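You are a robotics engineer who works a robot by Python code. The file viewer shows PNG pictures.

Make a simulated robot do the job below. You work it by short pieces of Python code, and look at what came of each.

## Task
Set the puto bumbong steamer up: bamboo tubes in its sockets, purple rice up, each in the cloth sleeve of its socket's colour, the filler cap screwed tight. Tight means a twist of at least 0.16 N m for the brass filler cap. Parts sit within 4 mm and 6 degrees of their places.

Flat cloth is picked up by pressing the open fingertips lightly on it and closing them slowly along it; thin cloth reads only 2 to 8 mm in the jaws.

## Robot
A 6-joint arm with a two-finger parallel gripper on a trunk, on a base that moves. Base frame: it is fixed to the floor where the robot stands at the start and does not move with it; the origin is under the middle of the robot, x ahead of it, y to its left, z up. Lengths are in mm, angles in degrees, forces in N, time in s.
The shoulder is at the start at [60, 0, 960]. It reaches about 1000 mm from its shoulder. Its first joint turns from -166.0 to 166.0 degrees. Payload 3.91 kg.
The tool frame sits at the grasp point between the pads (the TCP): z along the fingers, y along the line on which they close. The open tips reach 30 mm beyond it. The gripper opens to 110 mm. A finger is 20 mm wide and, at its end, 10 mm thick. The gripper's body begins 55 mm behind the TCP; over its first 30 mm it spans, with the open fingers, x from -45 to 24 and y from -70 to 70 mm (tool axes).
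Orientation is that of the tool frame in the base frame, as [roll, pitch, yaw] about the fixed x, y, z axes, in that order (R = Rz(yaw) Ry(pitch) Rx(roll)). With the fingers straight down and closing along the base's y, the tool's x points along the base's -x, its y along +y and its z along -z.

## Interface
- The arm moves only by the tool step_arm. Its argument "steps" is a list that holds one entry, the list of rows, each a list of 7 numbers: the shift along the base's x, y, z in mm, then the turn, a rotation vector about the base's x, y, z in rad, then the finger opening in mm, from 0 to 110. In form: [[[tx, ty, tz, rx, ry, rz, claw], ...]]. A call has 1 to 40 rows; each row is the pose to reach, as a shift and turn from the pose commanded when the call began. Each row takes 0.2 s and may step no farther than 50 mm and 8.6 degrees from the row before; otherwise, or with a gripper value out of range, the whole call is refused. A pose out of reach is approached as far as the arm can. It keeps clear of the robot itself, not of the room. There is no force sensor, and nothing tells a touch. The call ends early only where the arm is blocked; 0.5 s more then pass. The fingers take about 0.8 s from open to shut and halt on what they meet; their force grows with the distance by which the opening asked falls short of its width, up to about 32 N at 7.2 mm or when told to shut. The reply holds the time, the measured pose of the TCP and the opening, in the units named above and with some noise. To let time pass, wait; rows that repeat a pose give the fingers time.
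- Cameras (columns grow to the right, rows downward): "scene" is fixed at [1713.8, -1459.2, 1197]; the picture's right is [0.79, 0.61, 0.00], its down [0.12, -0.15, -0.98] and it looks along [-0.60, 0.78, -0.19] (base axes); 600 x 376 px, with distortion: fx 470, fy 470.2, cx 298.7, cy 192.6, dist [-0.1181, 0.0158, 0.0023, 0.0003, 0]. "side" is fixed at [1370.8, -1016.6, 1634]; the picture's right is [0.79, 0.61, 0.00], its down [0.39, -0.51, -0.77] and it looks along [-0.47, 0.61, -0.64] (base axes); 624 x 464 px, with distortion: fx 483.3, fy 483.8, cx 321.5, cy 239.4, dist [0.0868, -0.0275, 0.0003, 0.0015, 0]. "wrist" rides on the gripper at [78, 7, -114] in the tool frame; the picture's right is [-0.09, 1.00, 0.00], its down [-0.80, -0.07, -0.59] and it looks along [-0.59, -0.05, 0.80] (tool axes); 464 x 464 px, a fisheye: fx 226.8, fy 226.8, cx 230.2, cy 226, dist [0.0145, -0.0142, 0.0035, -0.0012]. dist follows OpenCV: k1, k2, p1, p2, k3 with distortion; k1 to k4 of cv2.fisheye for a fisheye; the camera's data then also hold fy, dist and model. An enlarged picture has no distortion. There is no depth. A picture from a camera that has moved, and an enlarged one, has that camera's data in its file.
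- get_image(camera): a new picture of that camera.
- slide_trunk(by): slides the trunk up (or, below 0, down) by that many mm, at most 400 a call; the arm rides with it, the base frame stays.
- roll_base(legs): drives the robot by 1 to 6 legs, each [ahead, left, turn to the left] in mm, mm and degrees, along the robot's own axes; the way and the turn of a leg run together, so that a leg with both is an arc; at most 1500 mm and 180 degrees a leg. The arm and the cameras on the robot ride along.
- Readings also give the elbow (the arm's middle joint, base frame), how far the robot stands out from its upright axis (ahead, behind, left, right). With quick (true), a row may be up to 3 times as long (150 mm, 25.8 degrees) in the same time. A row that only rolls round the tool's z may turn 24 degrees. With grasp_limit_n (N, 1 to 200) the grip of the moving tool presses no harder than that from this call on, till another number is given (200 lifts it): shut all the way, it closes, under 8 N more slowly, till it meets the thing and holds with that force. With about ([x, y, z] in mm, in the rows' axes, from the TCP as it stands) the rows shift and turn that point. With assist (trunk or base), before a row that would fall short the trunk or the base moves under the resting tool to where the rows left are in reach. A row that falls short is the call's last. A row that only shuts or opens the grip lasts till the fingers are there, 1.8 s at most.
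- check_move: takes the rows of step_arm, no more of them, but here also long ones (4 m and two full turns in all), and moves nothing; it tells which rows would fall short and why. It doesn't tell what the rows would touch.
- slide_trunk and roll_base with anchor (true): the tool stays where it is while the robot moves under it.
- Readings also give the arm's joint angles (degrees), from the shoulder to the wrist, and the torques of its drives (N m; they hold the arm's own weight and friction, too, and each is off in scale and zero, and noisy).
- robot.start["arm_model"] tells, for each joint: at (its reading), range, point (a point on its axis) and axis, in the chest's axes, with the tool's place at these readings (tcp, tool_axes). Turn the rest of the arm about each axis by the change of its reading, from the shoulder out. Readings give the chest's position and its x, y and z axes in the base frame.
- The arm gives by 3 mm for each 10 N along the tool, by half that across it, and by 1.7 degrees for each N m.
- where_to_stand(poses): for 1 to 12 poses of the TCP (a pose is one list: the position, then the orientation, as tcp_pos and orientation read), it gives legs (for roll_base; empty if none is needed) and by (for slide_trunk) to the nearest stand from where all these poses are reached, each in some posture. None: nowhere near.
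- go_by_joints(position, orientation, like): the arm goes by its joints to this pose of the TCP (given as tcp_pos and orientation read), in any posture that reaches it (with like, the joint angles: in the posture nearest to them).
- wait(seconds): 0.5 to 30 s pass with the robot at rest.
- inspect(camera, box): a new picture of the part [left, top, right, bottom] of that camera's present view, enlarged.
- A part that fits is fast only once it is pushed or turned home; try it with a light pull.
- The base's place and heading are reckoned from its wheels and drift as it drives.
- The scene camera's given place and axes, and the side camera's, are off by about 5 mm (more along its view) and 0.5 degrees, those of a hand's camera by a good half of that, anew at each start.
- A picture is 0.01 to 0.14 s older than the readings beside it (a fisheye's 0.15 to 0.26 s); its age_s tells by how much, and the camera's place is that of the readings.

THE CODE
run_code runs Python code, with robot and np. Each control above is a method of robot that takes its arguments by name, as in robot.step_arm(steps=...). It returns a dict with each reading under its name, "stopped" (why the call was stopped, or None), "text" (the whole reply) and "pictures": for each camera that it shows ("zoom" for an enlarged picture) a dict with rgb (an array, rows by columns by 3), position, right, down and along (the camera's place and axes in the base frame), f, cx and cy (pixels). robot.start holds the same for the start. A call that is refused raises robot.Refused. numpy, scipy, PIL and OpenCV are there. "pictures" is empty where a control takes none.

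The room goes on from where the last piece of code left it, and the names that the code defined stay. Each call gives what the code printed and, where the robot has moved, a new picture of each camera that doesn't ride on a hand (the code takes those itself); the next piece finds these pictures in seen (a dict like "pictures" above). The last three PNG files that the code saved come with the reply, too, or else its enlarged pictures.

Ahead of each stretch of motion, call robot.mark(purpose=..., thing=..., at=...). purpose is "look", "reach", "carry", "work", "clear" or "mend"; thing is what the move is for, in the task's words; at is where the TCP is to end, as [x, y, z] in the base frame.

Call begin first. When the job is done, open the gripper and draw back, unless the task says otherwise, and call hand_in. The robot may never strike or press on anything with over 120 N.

Request:
begin()

```text
The code runs in /workdir/runs/start0.
t: 0.0
tcp_pos: [428.6, 91.5, 1123.8]
orientation: [180.0, 0.0, -180.0]
grip_width: 110.2
joint angles: [-23.8, 8.7, 0.0, 83.5, 0.0, 87.8, 23.8]
joint torques: [-0.69, -11.24, 0.35, -8.5, -0.93, 0.02, 0.02]
elbow: [74.0, 4.7, 1392.0]
trunk travel left (down, up): [-375.0, 165.0]
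robot x, y, heading: [1.2, -1.1, 0.3]
stands out: [476.0, 280.0, 280.0, 280.0]
chest position: [0.1, -0.1, 960.5]
chest axes: [[1.0, 0.0, -0.0003], [0.0, 1.0, -0.0003], [0.0003, 0.0003, 1.0]]
at 0 s; pictures: scene, side
```

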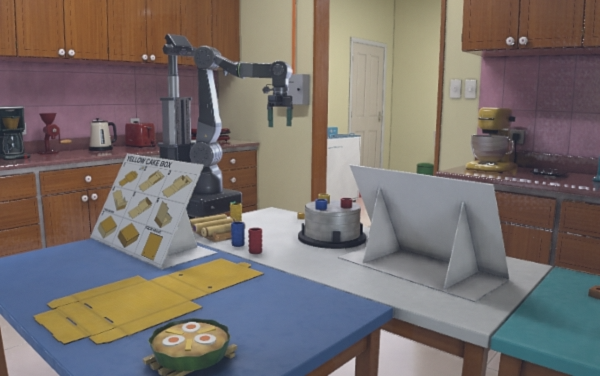

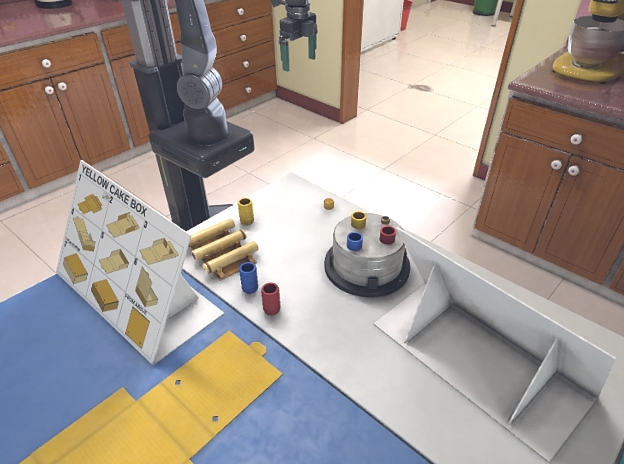

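```python
from PIL import Image
import cv2, json
print(robot.start.keys())
print(robot.start['arm_model'])
def save(p,name,scale=1):
    im=Image.fromarray(p['rgb'])
    if scale!=1: im=im.resize((int(im.width*scale),int(im.height*scale)),Image.LANCZOS)
    im.save(name)
w0=robot.get_image(camera='wrist')['pictures']['wrist']
print({k:v for k,v in w0.items() if k!='rgb'})
save(w0,'w0.png',2)
z1=robot.inspect(camera='side',box=[180,180,310,330])['pictures']['zoom']
z2=robot.inspect(camera='side',box=[305,180,425,310])['pictures']['zoom']
print({k:v for k,v in z1.items() if k!='rgb'}, z1['rgb'].shape)
save(z1,'z1.png');save(z2,'z2.png')
```

```text
dict_keys(['stopped', 'text', 't', 'tcp_pos', 'orientation', 'grip_width', 'joint angles', 'joint torques', 'elbow', 'trunk travel left (down, up)', 'robot x, y, heading', 'stands out', 'chest position', 'chest axes', 'pictures', 'arm_model'])
{'at': [-23.77, 8.75, 0.0, 83.47, -0.01, 87.77, 23.79], 'range': [[-164.0, 164.0], [-84.0, 118.0], [0.0, 0.0], [2.0, 152.0], [-164.0, 164.0], [-115.0, 115.0], [-172.0, 172.0]], 'point': [[59.7, -0.2, -179.9], [59.7, -0.3, 0.1], [77.6, 7.6, 127.6], [74.1, 6.0, 432.7], [177.7, 51.7, 378.4], [427.8, 90.7, 369.0], [427.9, 90.7, 299.0]], 'axis': [[0.0003, 0.0003, -1.0], [-0.4031, 0.9151, 0.0001], [0.0, 0.0, 0.0], [-0.4031, 0.9151, 0.0001], [0.9145, 0.4029, -0.0383], [-0.4032, 0.9151, -0.0001], [0.0006, 0.0002, -1.0]], 'slides': [False, False, False, False, False, False, False], 'tcp': [427.9, 90.8, 164.0], 'tool_axes': [[-1.0, 0.0002, -0.0006], [0.0002, 1.0, 0.0002], [0.0006, 0.0002, -1.0]]}
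{'position': array([ 350.2,   99.3, 1236.2]), 'right': array([0.0875, 0.9962, 0.001 ]), 'down': array([ 0.8017, -0.071 ,  0.5934]), 'along': array([ 0.5913, -0.0511, -0.8048]), 'f': 226.8, 'cx': 230.2, 'cy': 226.0, 'fy': 226.8, 'dist': array([ 0.0145, -0.0142,  0.0035, -0.0012]), 'model': 'fisheye', 'age_s': 0.229}
{'position': array([ 1370.8, -1016.6,  1634. ]), 'right': array([0.7909, 0.612 , 0.    ]), 'down': array([ 0.3932, -0.5081, -0.7663]), 'along': array([-0.469 ,  0.606 , -0.6425]), 'f': 1481.5, 'cx': 545.2, 'cy': 181.7, 'age_s': 0.073} (458, 624, 3)
at 0 s; pictures: w0.png, z1.png, z2.png
```

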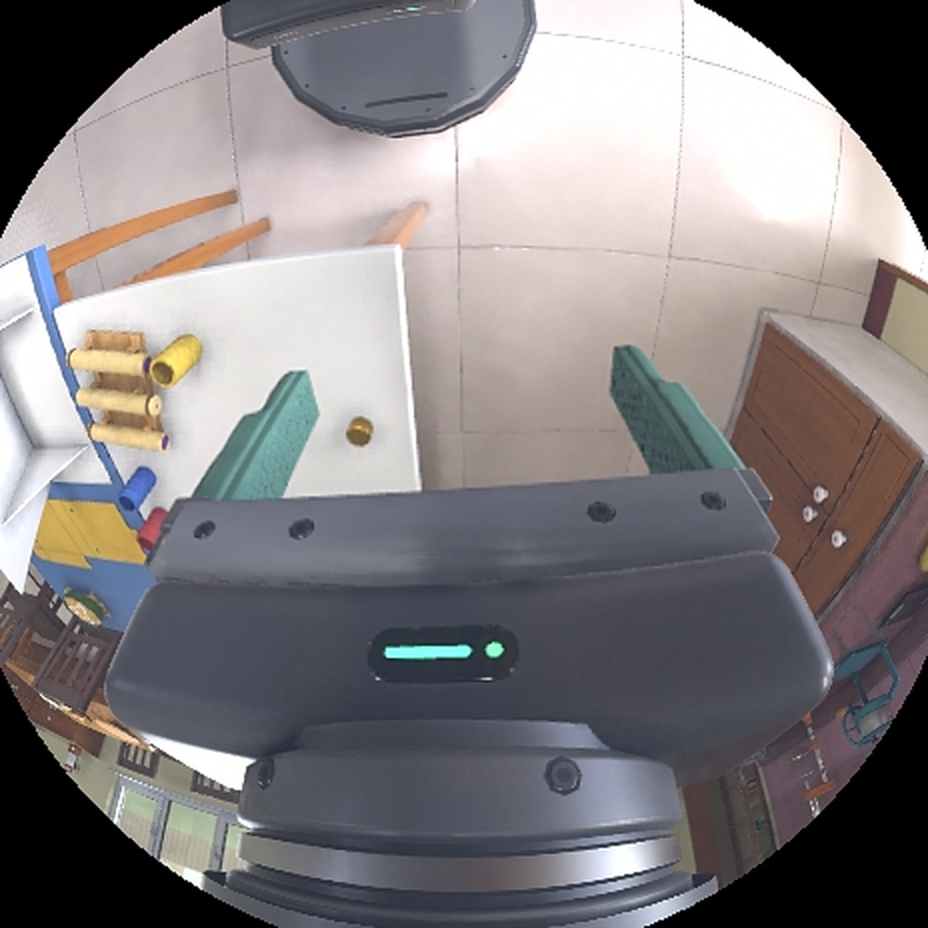

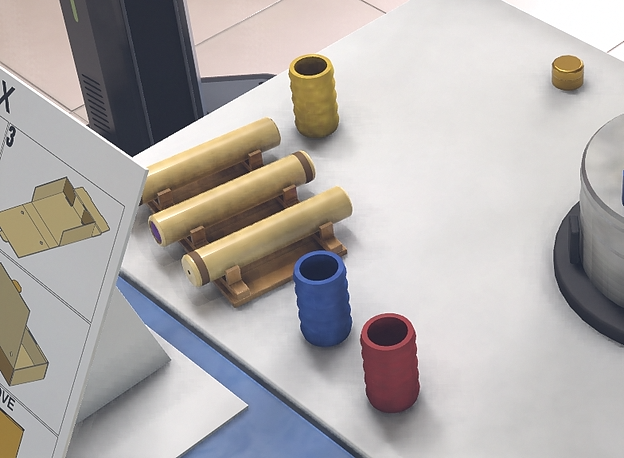

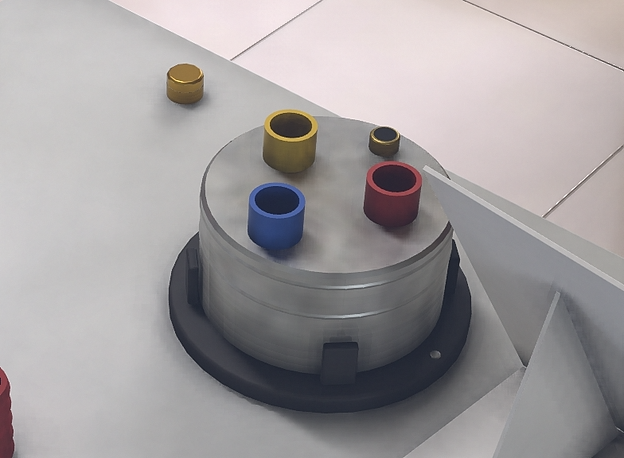

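```python
P={}
P['s_tubes']=robot.inspect(camera='side',box=[180,205,280,285])['pictures']['zoom']
P['c_tubes']=robot.inspect(camera='scene',box=[180,195,280,260])['pictures']['zoom']
P['c_steam']=robot.inspect(camera='scene',box=[283,187,383,252])['pictures']['zoom']
for k in P: 
    save(P[k],k+'.png',2 if P[k]['rgb'].shape[1]<700 else 1); print(k,{a:v for a,v in P[k].items() if a!='rgb'},P[k]['rgb'].shape)
```

```text
s_tubes {'position': array([ 1370.8, -1016.6,  1634. ]), 'right': array([0.7909, 0.612 , 0.    ]), 'down': array([ 0.3932, -0.5081, -0.7663]), 'along': array([-0.469 ,  0.606 , -0.6425]), 'f': 2775.6, 'cx': 835.0, 'cy': 197.0, 'age_s': 0.073} (458, 624, 3)
c_tubes {'position': array([ 1713.8, -1459.2,  1197. ]), 'right': array([0.7909, 0.612 , 0.    ]), 'down': array([ 0.1171, -0.1513, -0.9815]), 'along': array([-0.6007,  0.7763, -0.1913]), 'f': 2697.4, 'cx': 697.5, 'cy': -13.4, 'age_s': 0.114} (377, 600, 3)
c_steam {'position': array([ 1713.8, -1459.2,  1197. ]), 'right': array([0.7909, 0.612 , 0.    ]), 'down': array([ 0.1171, -0.1513, -0.9815]), 'along': array([-0.6007,  0.7763, -0.1913]), 'f': 2712.1, 'cx': 100.8, 'cy': 32.3, 'age_s': 0.114} (377, 600, 3)
at 0 s; pictures: s_tubes.png, c_tubes.png, c_steam.png
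```

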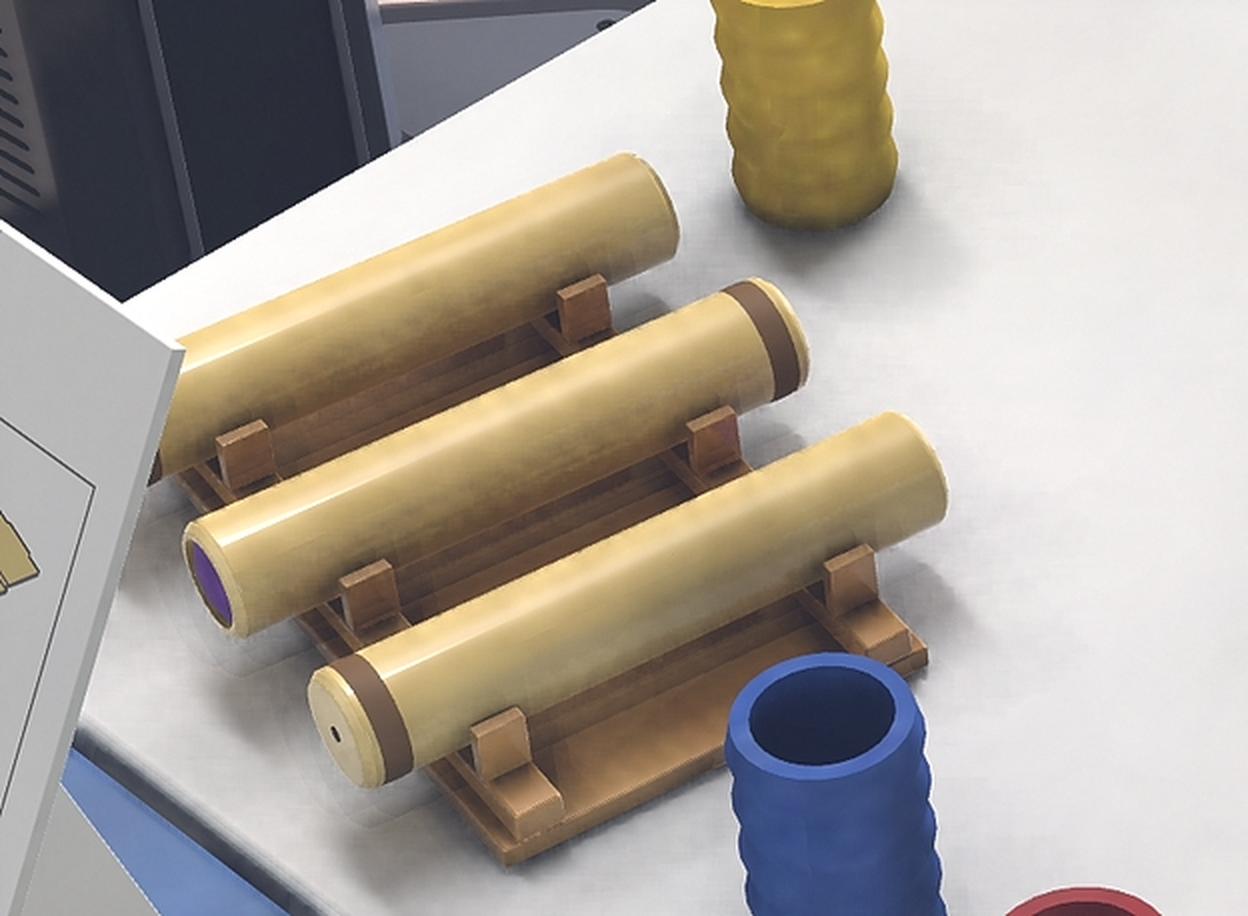

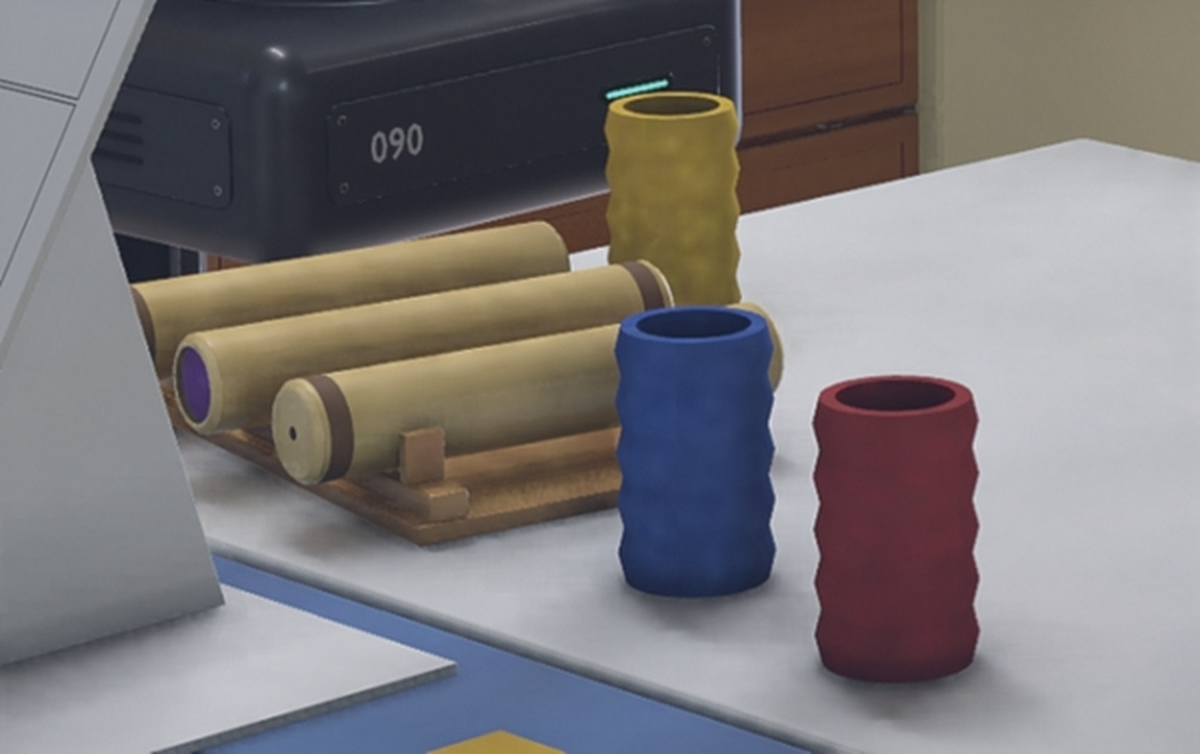

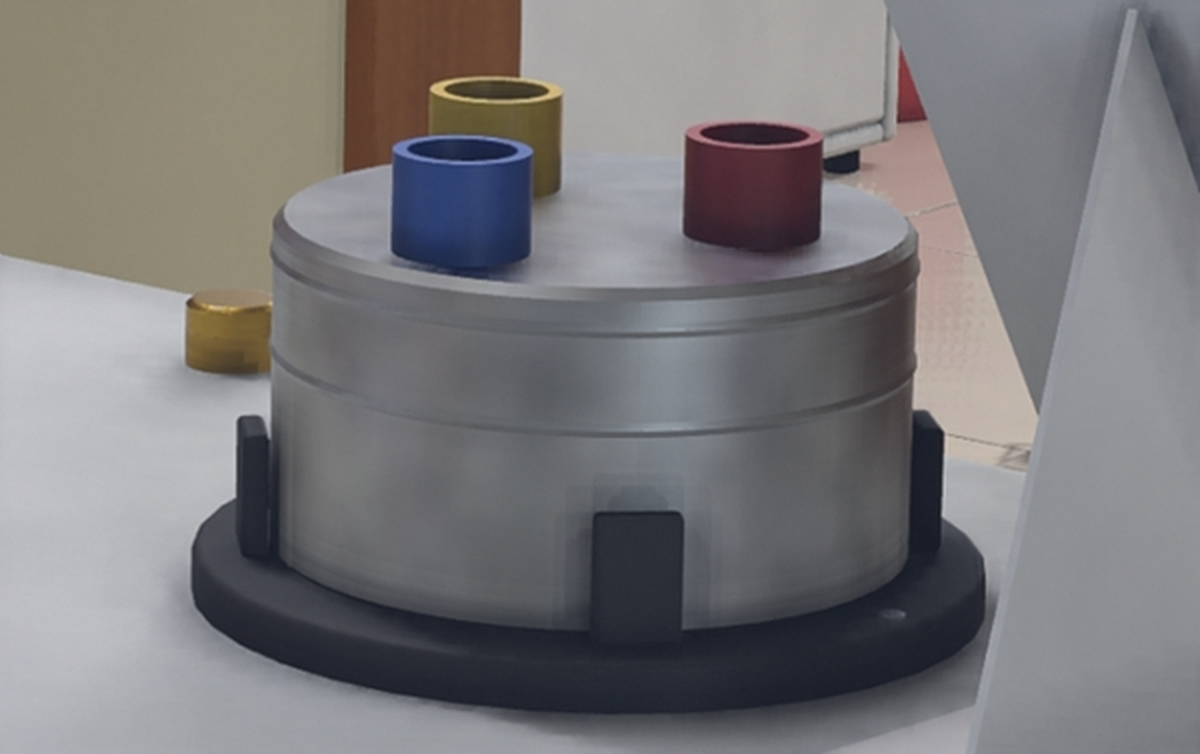

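```python
P['s_steam']=robot.inspect(camera='side',box=[315,190,415,265])['pictures']['zoom']
P['s_sl']=robot.inspect(camera='side',box=[215,250,305,320])['pictures']['zoom']
P['z1']=z1;P['z2']=z2
def ray(p,u,v):
    x=(u-p['cx'])/p['f']; y=(v-p['cy'])/p.get('fy',p['f'])
    if p.get('model')=='fisheye':
        r=np.hypot(x,y); th=r; k=p['dist']
        for _ in range(20):
            th=r/(1+k[0]*th**2+k[1]*th**4+k[2]*th**6+k[3]*th**8)
        s=np.sin(th)/max(r,1e-12); c=np.array([x*s,y*s,np.cos(th)])
    elif 'dist' in p and p['dist'] is not None:
        K=np.array([[p['f'],0,p['cx']],[0,p['fy'],p['cy']],[0,0,1]])
        q=cv2.undistortPoints(np.array([[[u,v]]],float),K,np.array(p['dist'],float))[0,0]
        c=np.array([q[0],q[1],1])
    else: c=np.array([x,y,1])
    d=c[0]*np.array(p['right'])+c[1]*np.array(p['down'])+c[2]*np.array(p['along'])
    return np.array(p['position'],float),d/np.linalg.norm(d)
def proj(p,X):
    X=np.atleast_2d(np.array(X,float))-np.array(p['position'])
    c=np.stack([X@np.array(p['right']),X@np.array(p['down']),X@np.array(p['along'])],1)
    if p.get('model')=='fisheye':
        r=np.hypot(c[:,0],c[:,1]); th=np.arctan2(r,c[:,2]); k=p['dist']
        td=th*(1+k[0]*th**2+k[1]*th**4+k[2]*th**6+k[3]*th**8)
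        x=c[:,0]/np.maximum(r,1e-9)*td; y=c[:,1]/np.maximum(r,1e-9)*td
    else:
        x=c[:,0]/c[:,2]; y=c[:,1]/c[:,2]
        if 'dist' in p and p['dist'] is not None:
            k=p['dist']; r2=x*x+y*y; f=1+k[0]*r2+k[1]*r2**2+k[4]*r2**3
            x,y=x*f+2*k[2]*x*y+k[3]*(r2+2*x*x), y*f+k[2]*(r2+2*y*y)+2*k[3]*x*y
    return np.stack([x*p['f']+p['cx'],y*p.get('fy',p['f'])+p['cy']],1)
def tri(*rays):
    A=np.zeros((3,3));b=np.zeros(3)
    for o,d in rays:
        M=np.eye(3)-np.outer(d,d);A+=M;b+=M@o
    X=np.linalg.solve(A,b)
    return X,[round(float(np.linalg.norm(np.cross(X-o,d))),1) for o,d in rays]
def onz(r,z):
    o,d=r; return o+d*(z-o[2])/d[2]
np.set_printoptions(precision=1,suppress=True)
def r2(p,u,v): return ray(p,(u+.5)/2-.5,(v+.5)/2-.5)
print('blue sock',tri(ray(z2,276,199),r2(P['c_steam'],462,148)))
print('yel sock',tri(ray(z2,291,124),r2(P['c_steam'],496,88)))
print('red sock',tri(ray(z2,394,177),r2(P['c_steam'],754,133)))
print('cap top',tri(ray(z2,185,73),r2(P['c_steam'],233,298)))
print('blue sl',tri(ray(z1,319.5,266),r2(P['c_tubes'],694,323),r2(w0,143,474)), tri(ray(z1,319.5,266),r2(P['c_tubes'],694,323)))
print('red sl',tri(ray(z1,388,330),r2(P['c_tubes'],896,394)))
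print('yel sl',tri(ray(z1,311,66),r2(P['c_tubes'],672,104)),tri(ray(z1,311,66),r2(P['c_tubes'],672,104),r2(w0,163,373)))
print('tube3 bottom',tri(r2(P['s_tubes'],336,733),r2(P['c_tubes'],293,433)))
print('tube2 top',tri(r2(P['s_tubes'],210,582),r2(P['c_tubes'],194,383)))
print('cap w',tri(ray(z2,185,73),r2(w0,358,433)))
P['w_a']=robot.inspect(camera='wrist',box=[20,150,120,290])['pictures']['zoom']
print({k:v for k,v in P['w_a'].items() if k!='rgb'})
save(P['w_a'],'a.png',2);save(P['s_steam'],'b.png',2);save(P['s_sl'],'c.png',2)
```

```text
blue sock (array([ 880.8, -259.5,  889.8]), [4.0, 4.0])
yel sock (array([ 840.5, -183.7,  889.8]), [4.7, 4.7])
red sock (array([ 931.3, -189.2,  889.1]), [4.3, 4.3])
cap top (array([642.2, -47.9, 772.2]), [5.8, 5.8])
blue sl (array([ 670.6, -419.2,  799.4]), [9.2, 15.2, 9.6]) (array([ 695.8, -447.3,  822.3]), [5.1, 5.1])
red sl (array([ 787.4, -466.1,  822.2]), [4.6, 4.6])
yel sl (array([ 496.2, -256.2,  823.1]), [6.1, 6.1]) (array([ 504.3, -260.9,  826.5]), [4.5, 8.4, 4.4])
tube3 bottom (array([ 579.6, -489.9,  780.4]), [5.4, 5.4])
tube2 top (array([ 518.9, -474.1,  781.1]), [5.7, 5.7])
cap w (array([649.1, -52.4, 776.9]), [3.1, 3.1])
{'position': array([ 350.2,   99.3, 1236.2]), 'right': array([0.1, 1. , 0. ]), 'down': array([ 0.8, -0.1,  0.6]), 'along': array([ 0.6, -0.1, -0.8]), 'f': 498.5, 'cx': 714.4, 'cy': 254.0, 'age_s': 0.229}
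at 0 s; pictures: a.png, b.png, c.png
```

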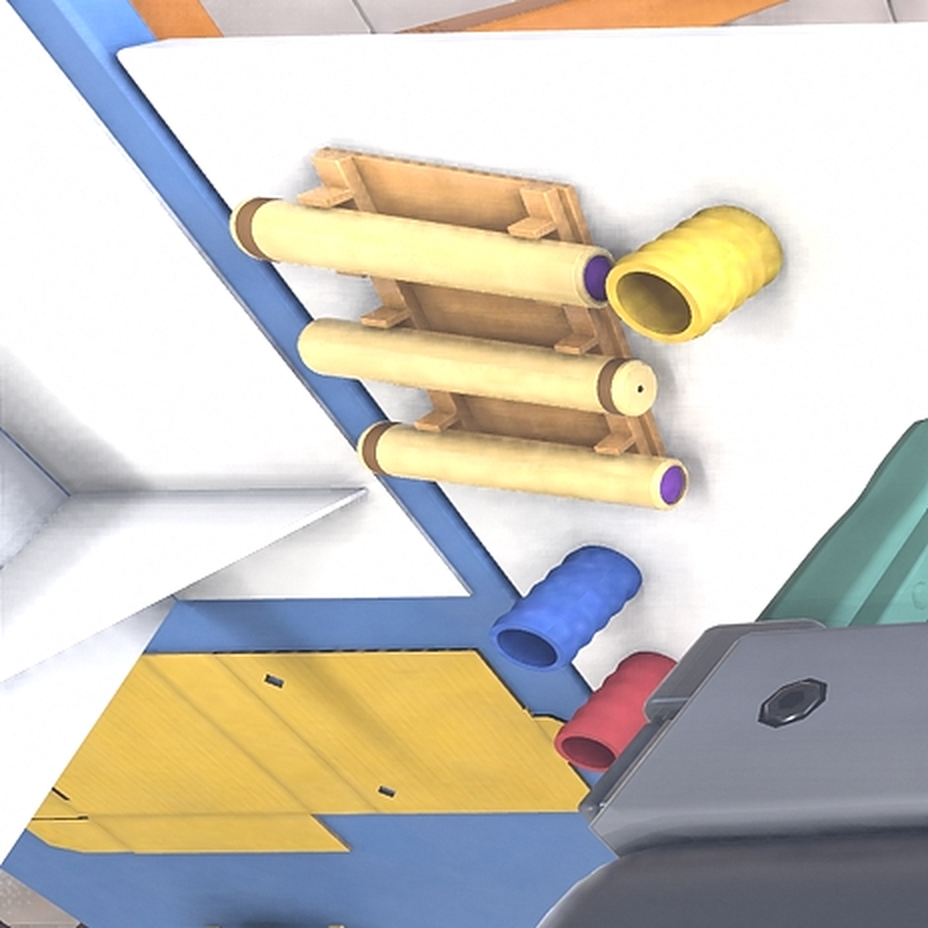

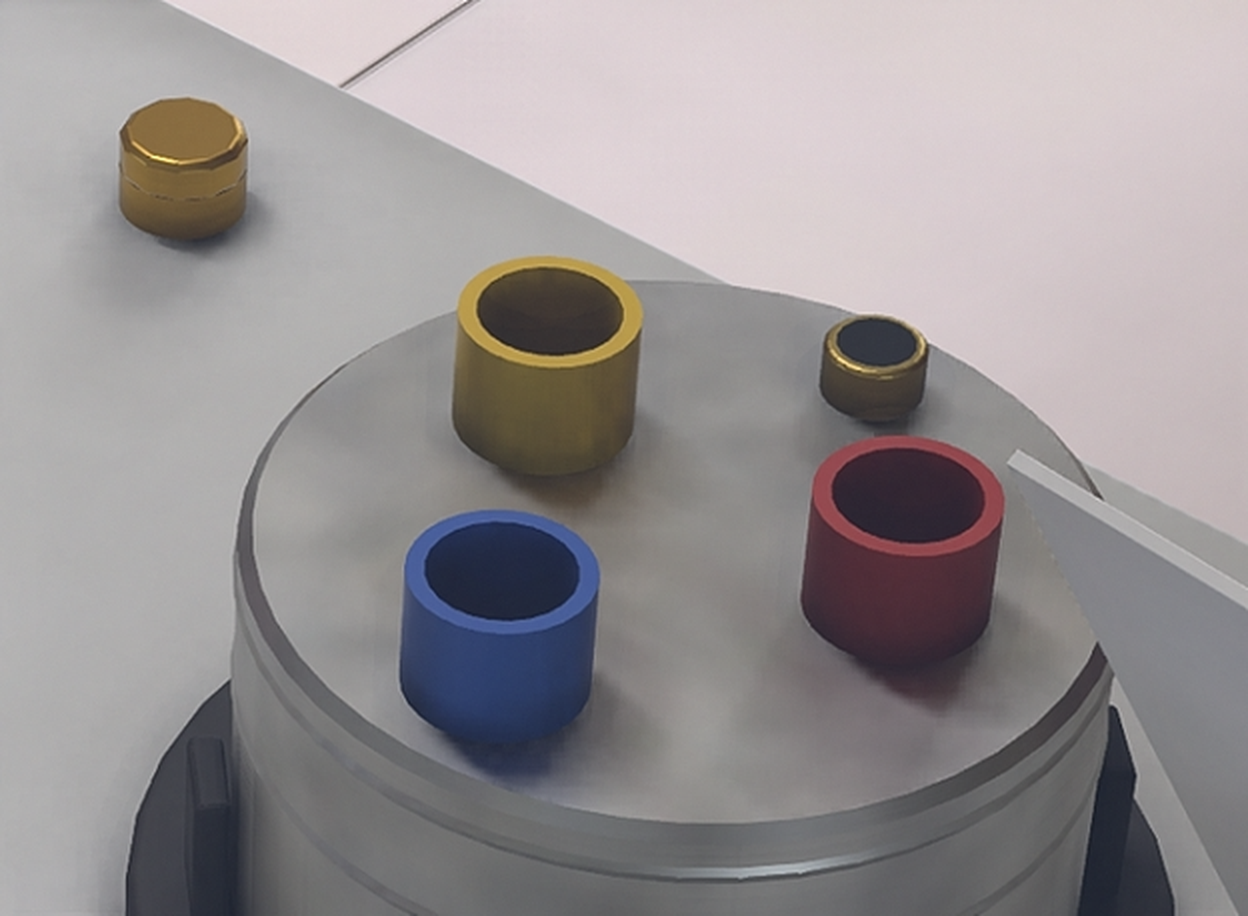

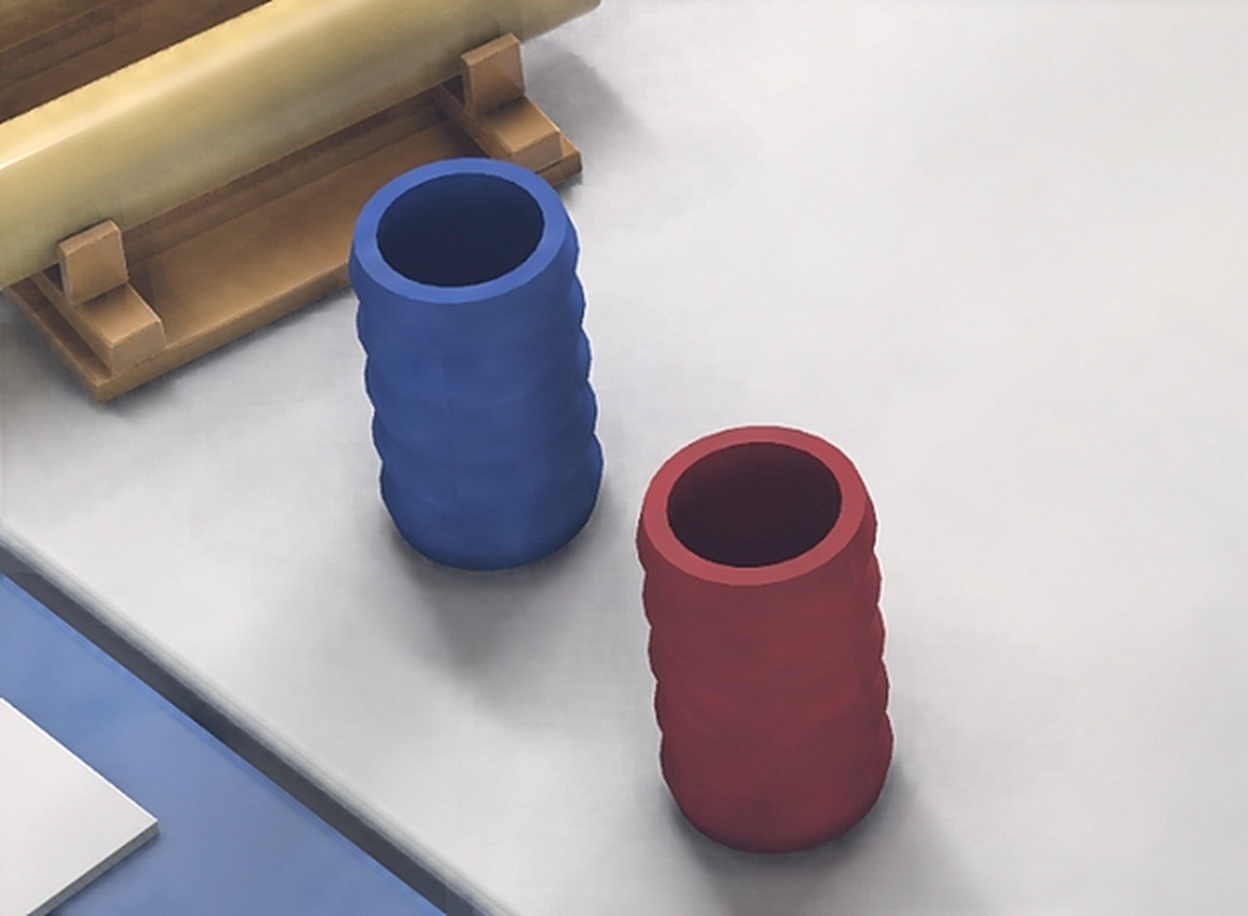

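```python
for n,(u,v) in dict(corner=(401,246),c2=(55,306),e=(421,490),e2=(230,263)).items():
    print(n,onz(r2(w0,u,v),750))
for n,(u,v) in dict(leg=(420,208),leg2=(265,225),leg3=(232,197),base=(400,134)).items():
    print(n,onz(r2(w0,u,v),0))
S0=robot.start['pictures']
print(S0.keys())
sd=S0['side'];sc=S0['scene']
print('corner',tri(ray(sd,291,173),ray(sc,271,207),r2(w0,401,246)))
# white board
print('board top L',tri(ray(sd,402,227),ray(sc,350,165)))
print('board top R',tri(ray(sd,614,358),ray(sc,494,184)))
print('board foot',tri(ray(sd,375,323),ray(sc,338,257)))
print('board foot2',tri(ray(sd,549,460),ray(sc,473,301)))
print('cake top R',tri(ray(sd,190,235),ray(sc,199,164)))
print('cake top L',tri(ray(sd,82,161),ray(sc,127,153)))
print('cake bot R',tri(ray(sd,152,363),ray(sc,162,268)))
P['s_rob']=robot.inspect(camera='side',box=[110,0,330,240])['pictures']['zoom']
P['c_rob']=robot.inspect(camera='scene',box=[140,20,330,230])['pictures']['zoom']
P['w_b']=robot.inspect(camera='wrist',box=[80,0,280,150])['pictures']['zoom']
save(P['s_rob'],'a.png',2);save(P['c_rob'],'b.png',2);save(P['w_b'],'c.png',2)
```

```text
corner [432.2  29.2 750. ]
c2 [ 393.8 -492.5  750. ]
e [768.5   6.  750. ]
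e2 [ 415.8 -171.1  750. ]
leg [460.4 -16.1   0. ]
leg2 [ 431.9 -450.5    0. ]
leg3 [ 326.7 -533.8    0. ]
base [253.4 -44.7   0. ]
dict_keys(['scene', 'wrist', 'side'])
corner (array([427.6,  25.8, 752.2]), [4.5, 10.1, 5.6])
board top L (array([1021.3, -311.1, 1019. ]), [8.3, 8.3])
board top R (array([1436.9, -386. , 1018.4]), [0.7, 0.7])
board foot (array([1008.6, -352. ,  751.3]), [5.2, 5.2])
board foot2 (array([1426.1, -423.1,  749.1]), [3.7, 3.7])
cake top R (array([ 703.2, -594.9, 1023.6]), [9.4, 9.4])
cake top L (array([ 290.5, -566.4, 1025.6]), [8.4, 8.4])
cake bot R (array([ 691.8, -738.8,  755.9]), [3.0, 3.0])
at 0 s; pictures: a.png, b.png, c.png
```

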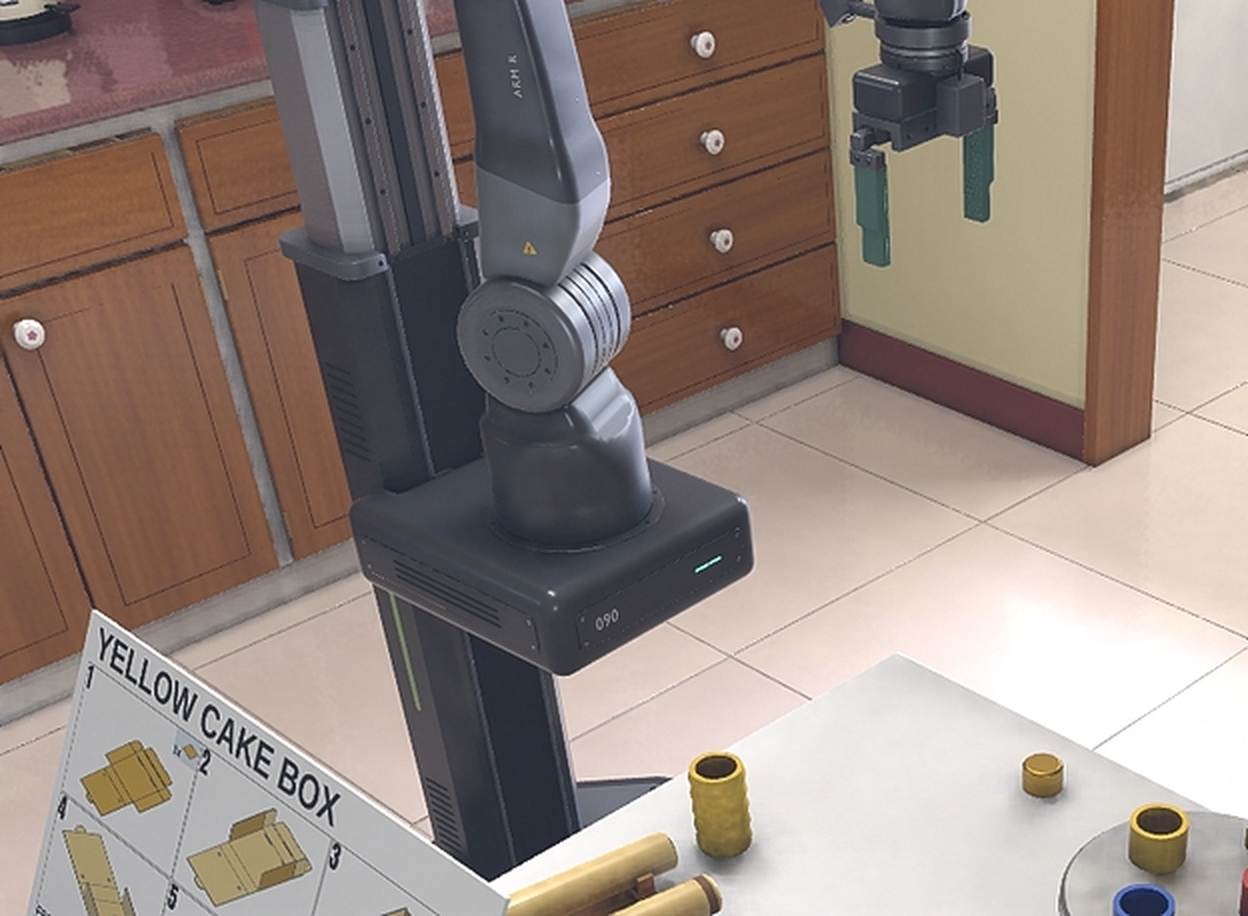

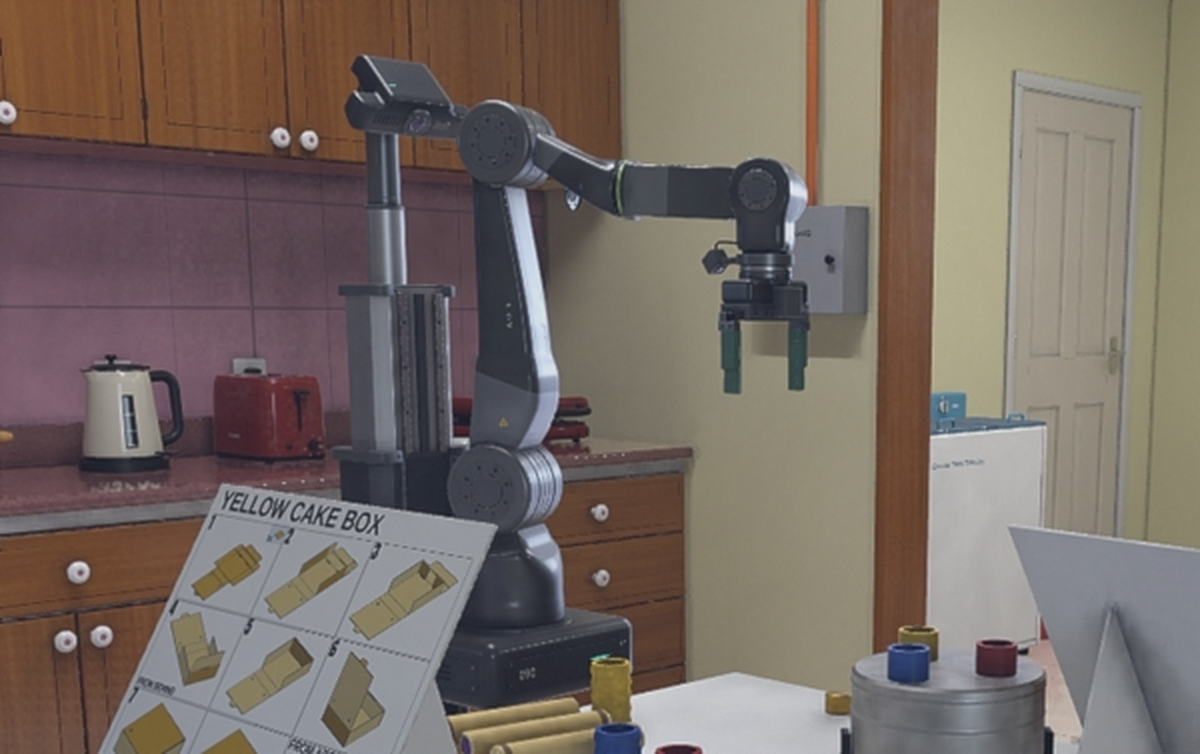

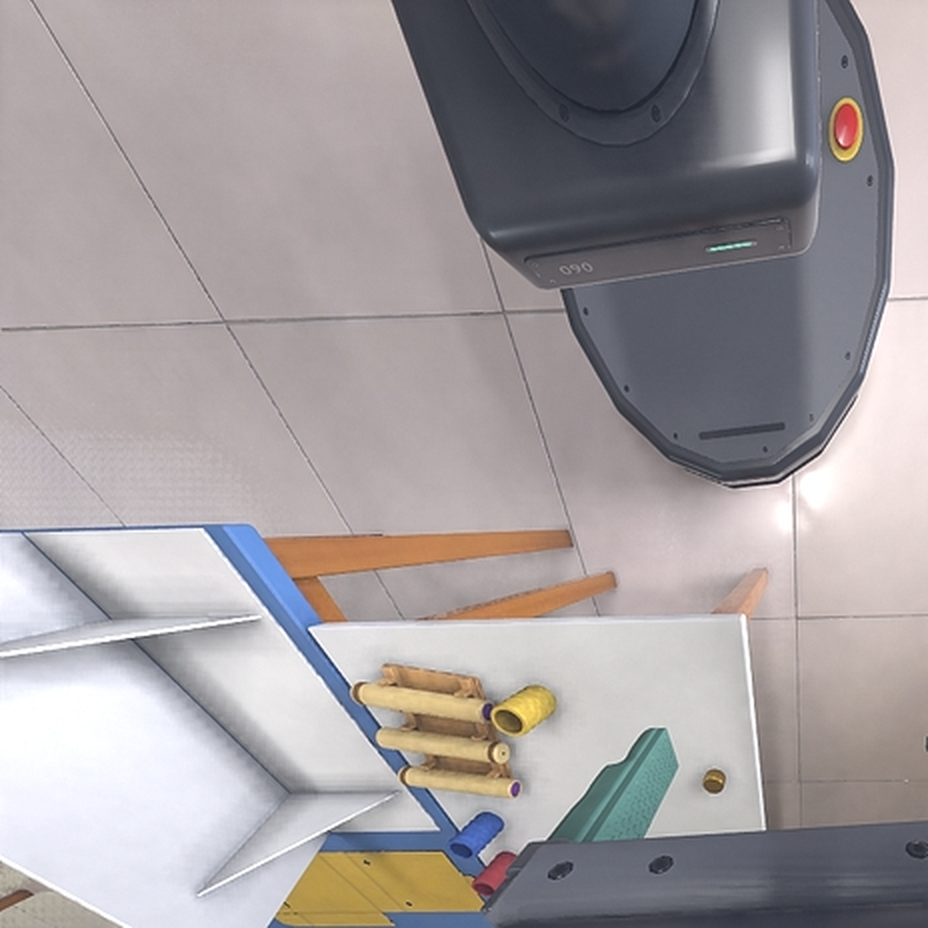

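```python
from scipy.spatial.transform import Rotation as Rot, Slerp
from scipy.optimize import least_squares
AM=robot.start['arm_model']
JI=[0,1,3,4,5,6]
def fk(q,full=False):
    R=np.eye(3);t=np.zeros(3);pts=[]
    for i in range(7):
        a=np.array(AM['axis'][i]);p=np.array(AM['point'][i])
        pts.append(R@p+t)
        if i==2: continue
        Ri=Rot.from_rotvec(a/np.linalg.norm(a)*np.radians(q[i]-AM['at'][i])).as_matrix()
        t=R@(p-Ri@p)+t;R=R@Ri
    T=R@np.array(AM['tcp'])+t; Rt=R@np.array(AM['tool_axes']).T
    return (T,Rt,pts) if full else (T,Rt)
def ik(p,R,q0,stand):
    bx,by,bh,bz=stand
    Rb=Rot.from_euler('z',bh,degrees=True).as_matrix()
    pl=Rb.T@(np.array(p)-np.array([bx,by,bz]));Rl=Rb.T@R
    def f(x):
        q=np.zeros(7);q[JI]=x
        T,Rt=fk(q)
        return np.r_[T-pl,200*Rot.from_matrix(Rt@Rl.T).as_rotvec(),0.002*(x-np.array(q0)[JI])]
    s=least_squares(f,np.array(q0,float)[JI])
    q=np.zeros(7);q[JI]=s.x
    return q,np.linalg.norm(s.fun[:6])
def Rtool(az,down):
    # fingers point to azimuth az, 'down' degrees below level; camera (tool x) on the under/back side
    a,d=np.radians([az,down])
    z=np.array([np.cos(a)*np.cos(d),np.sin(a)*np.cos(d),-np.sin(d)])
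    y=np.array([-np.sin(a),np.cos(a),0]); x=np.cross(y,z)
    return np.stack([x,y,z],1)
print(Rtool(0,90))
q00=np.array(robot.start['joint angles'])
keys=[('cap',(645,-50,790),Rtool(0,90)),('neck',(905,-135,900),Rtool(0,90)),
('t1',(455,-380,795),Rtool(83,120)),('t3',(590,-400,795),Rtool(83,120)),('t2',(525,-410,795),Rtool(-97,110)),
('red',(931,-189,960),Rtool(40,30)),('blue',(881,-260,960),Rtool(40,30)),('yel',(840,-184,960),Rtool(-40,20)),
('slY',(500,-258,830),Rtool(0,90)),('slR',(787,-466,830),Rtool(0,90)),('overR',(931,-189,1110),Rtool(0,90))]
for st in [(140,0,0,960),(190,-160,0,960),(190,-160,0,1060)]:
    print(st)
    for n,p,R in keys:
        q,e=ik(p,R,q00,st);print('  ',n,q,round(e,1))
```

```text
[[-1. -0.  0.]
 [ 0.  1.  0.]
 [-0.  0. -1.]]
(140, 0, 0, 960)
   cap [-2.  43.3  0.  98.2 -0.  38.6  2. ] 0.0
   neck [ 5.6 63.7  0.  32.9 -0.  83.5 -5.6] 0.0
   t1 [ 46.7  43.    0.  118.4 -93.8  22.7 -39.7] 0.0
   t3 [ 32.5  50.5   0.   96.6 -57.3  32.5 -66.1] 0.0
   t2 [50.3 54.1  0.  71.8 15.5 68.9 39.3] 0.0
   red [ 24.3  57.1   0.   43.7  61.7  62.4 -86.8] 0.0
   blue [ 31.8  56.3   0.   45.4  62.1  68.5 -91.3] 0.0
   yel [  12.1   43.9    0.    95.6 -132.8   36.9  149.5] 0.0
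   slY [ 31.2  34.1   0.  106.3  -0.   39.6 -31.1] 0.0
   slR [ 33.4  73.1   0.   24.7  -0.   82.2 -33.4] 0.0
   overR [  9.4  70.9   0.  -14.5  -0.2 118.5  -9.5] 25.9
(190, -160, 0, 960)
   cap [-24.7  40.6   0.  104.8  -0.   34.7  24.7] 0.0
   neck [-7.9 54.3  0.  51.6 -0.  74.1  7.9] 0.0
   t1 [  34.5   37.5    0.   140.2 -113.7   29.    -4.3] 0.0
   t3 [ 17.9  42.6   0.  119.  -69.5  31.6 -36.2] 0.0
   t2 [ 41.7  41.4   0.  100.4  20.9  51.8  40.3] 0.0
   red [ 12.3  45.2   0.   66.5  68.6  47.3 -92.8] 0.0
   blue [ 24.3  45.    0.   88.6 -97.6 -51.9  56.1] 0.0
   yel [  -9.5   40.3    0.   105.  -113.3   51.   146.2] 0.0
   slY [  7.3  23.9   0.  126.9  -0.   29.3  -7.3] 0.0
   slR [ 23.6  54.6   0.   63.7  -0.   61.7 -23.6] 0.0
   overR [ -3.1  54.6   0.   17.3  -0.  108.2   3.1] 0.0
(190, -160, 0, 1060)
   cap [-24.7  54.8   0.  104.1  -0.   21.1  24.7] 0.0
   neck [-7.9 61.3  0.  55.3 -0.  63.4  7.9] 0.0
   t1 [  40.1   60.3    0.   135.5 -139.9   40.7   20.5] 0.0
   t3 [ 22.8  58.    0.  117.8 -98.6  29.1  -8.3] 0.0
   t2 [42.  55.4  0.  98.8 25.5 40.5 33.4] 0.0
   red [ 13.8  56.7   0.   85.6 -82.  -44.8  44.4] 0.0
   blue [ 23.   54.7   0.   90.6 -87.2 -50.6  41.1] 0.0
   yel [-14.6  50.2   0.   88.   76.9 -51.8 -43.8] 0.0
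   slY [  7.3  45.3   0.  128.4  -0.2   6.4  -7.1] 0.0
   slR [ 23.6  63.5   0.   64.6  -0.   51.9 -23.6] 0.0
   overR [-3.1 53.8  0.  34.5 -0.  91.7  3.1] 0.0
at 0 s; pictures: none, as the robot has not moved
```

```python
robot.mark(purpose='reach',thing='brass filler cap',at=[645,-50,790])
r=robot.roll_base(legs=[[195,-200,0]])
print(r['text'])
w1=robot.get_image(camera='wrist')['pictures']['wrist']
save(w1,'a.png',2)
```

```text
t: 2.2
tcp_pos: [628.6, -110.5, 1122.8]
orientation: [179.9, 0.0, -179.7]
grip_width: 110.2
joint angles: [-23.8, 8.8, 0.0, 83.4, 0.0, 87.8, 23.8]
joint torques: [-0.38, -10.97, 0.4, -8.68, -0.95, 0.01, 0.0]
elbow: [276.6, -198.6, 1392.1]
trunk travel left (down, up): [-375.0, 165.0]
robot x, y, heading: [202.2, -203.8, 0.2]
stands out: [476.0, 280.0, 280.0, 280.0]
chest position: [200.9, -204.1, 960.7]
chest axes: [[1.0, 0.0054, -0.0004], [-0.0054, 1.0, -0.0002], [0.0004, 0.0002, 1.0]]
at 2 s; pictures: scene, side, a.png
```

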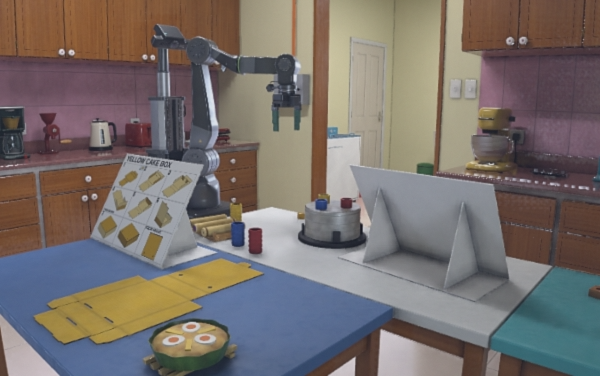

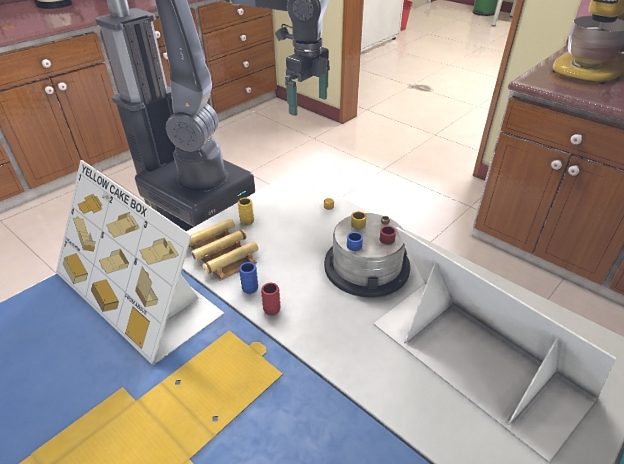

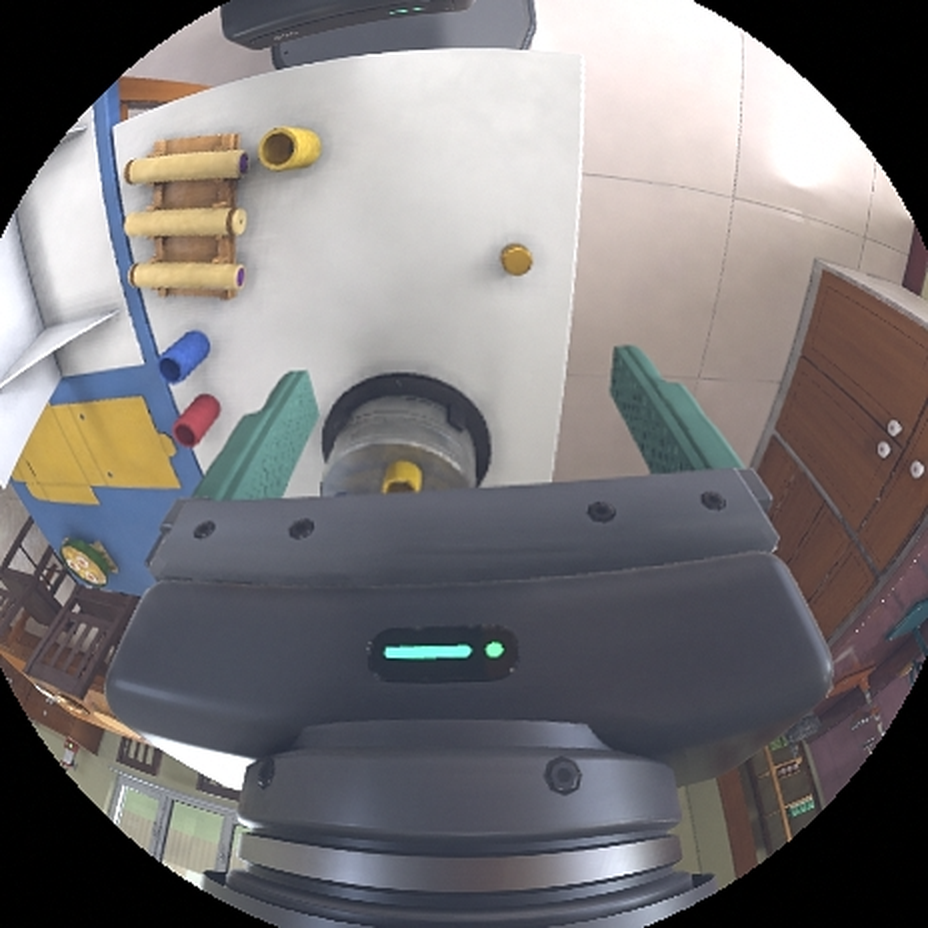

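```python
rr=robot.get_image(camera='wrist'); print(rr.keys()); print(rr['text'])
POSES={}
def snap(tag,cam,box,name=None):
    r=robot.inspect(camera=cam,box=[int(round(b)) for b in box]); p=r['pictures']['zoom']; p['cam']=cam; p['tag']=tag
    P[name or tag]=p
    POSES.setdefault(tag,[]).append({k:r[k] for k in r if k not in('pictures','text')})
    return p
for k in ['s_tubes','s_steam','s_sl','z1','z2']: P[k]['cam']='side';P[k]['tag']='0'
for k in ['c_tubes','c_steam']: P[k]['cam']='scene';P[k]['tag']='0'
a=snap('A','wrist',[55,55,170,160],'wA_t')
b=snap('A','wrist',[220,90,298,168],'wA_cap')
c=snap('A','wrist',[60,155,138,233],'wA_sl')
for p in (a,b,c): print(p['position'],p['along']*1000,p['f'])
print(POSES['A'][0])
save(a,'a.png',2);save(b,'b.png',2);save(c,'c.png',2)
```

```text
dict_keys(['stopped', 'text', 'taken', 'pictures'])
taken
[ 550.2 -104.6 1237.8] [ 591.5  -48.8 -804.9] 440.2
[ 550.2 -104.6 1237.8] [ 591.5  -48.8 -804.9] 1045.7
[ 550.2 -104.6 1237.8] [ 591.5  -48.8 -804.9] 860.0
{'stopped': None, '1.94 times; it has an f, cx and cy of its own': ''}
at 2 s; pictures: a.png, b.png, c.png
```

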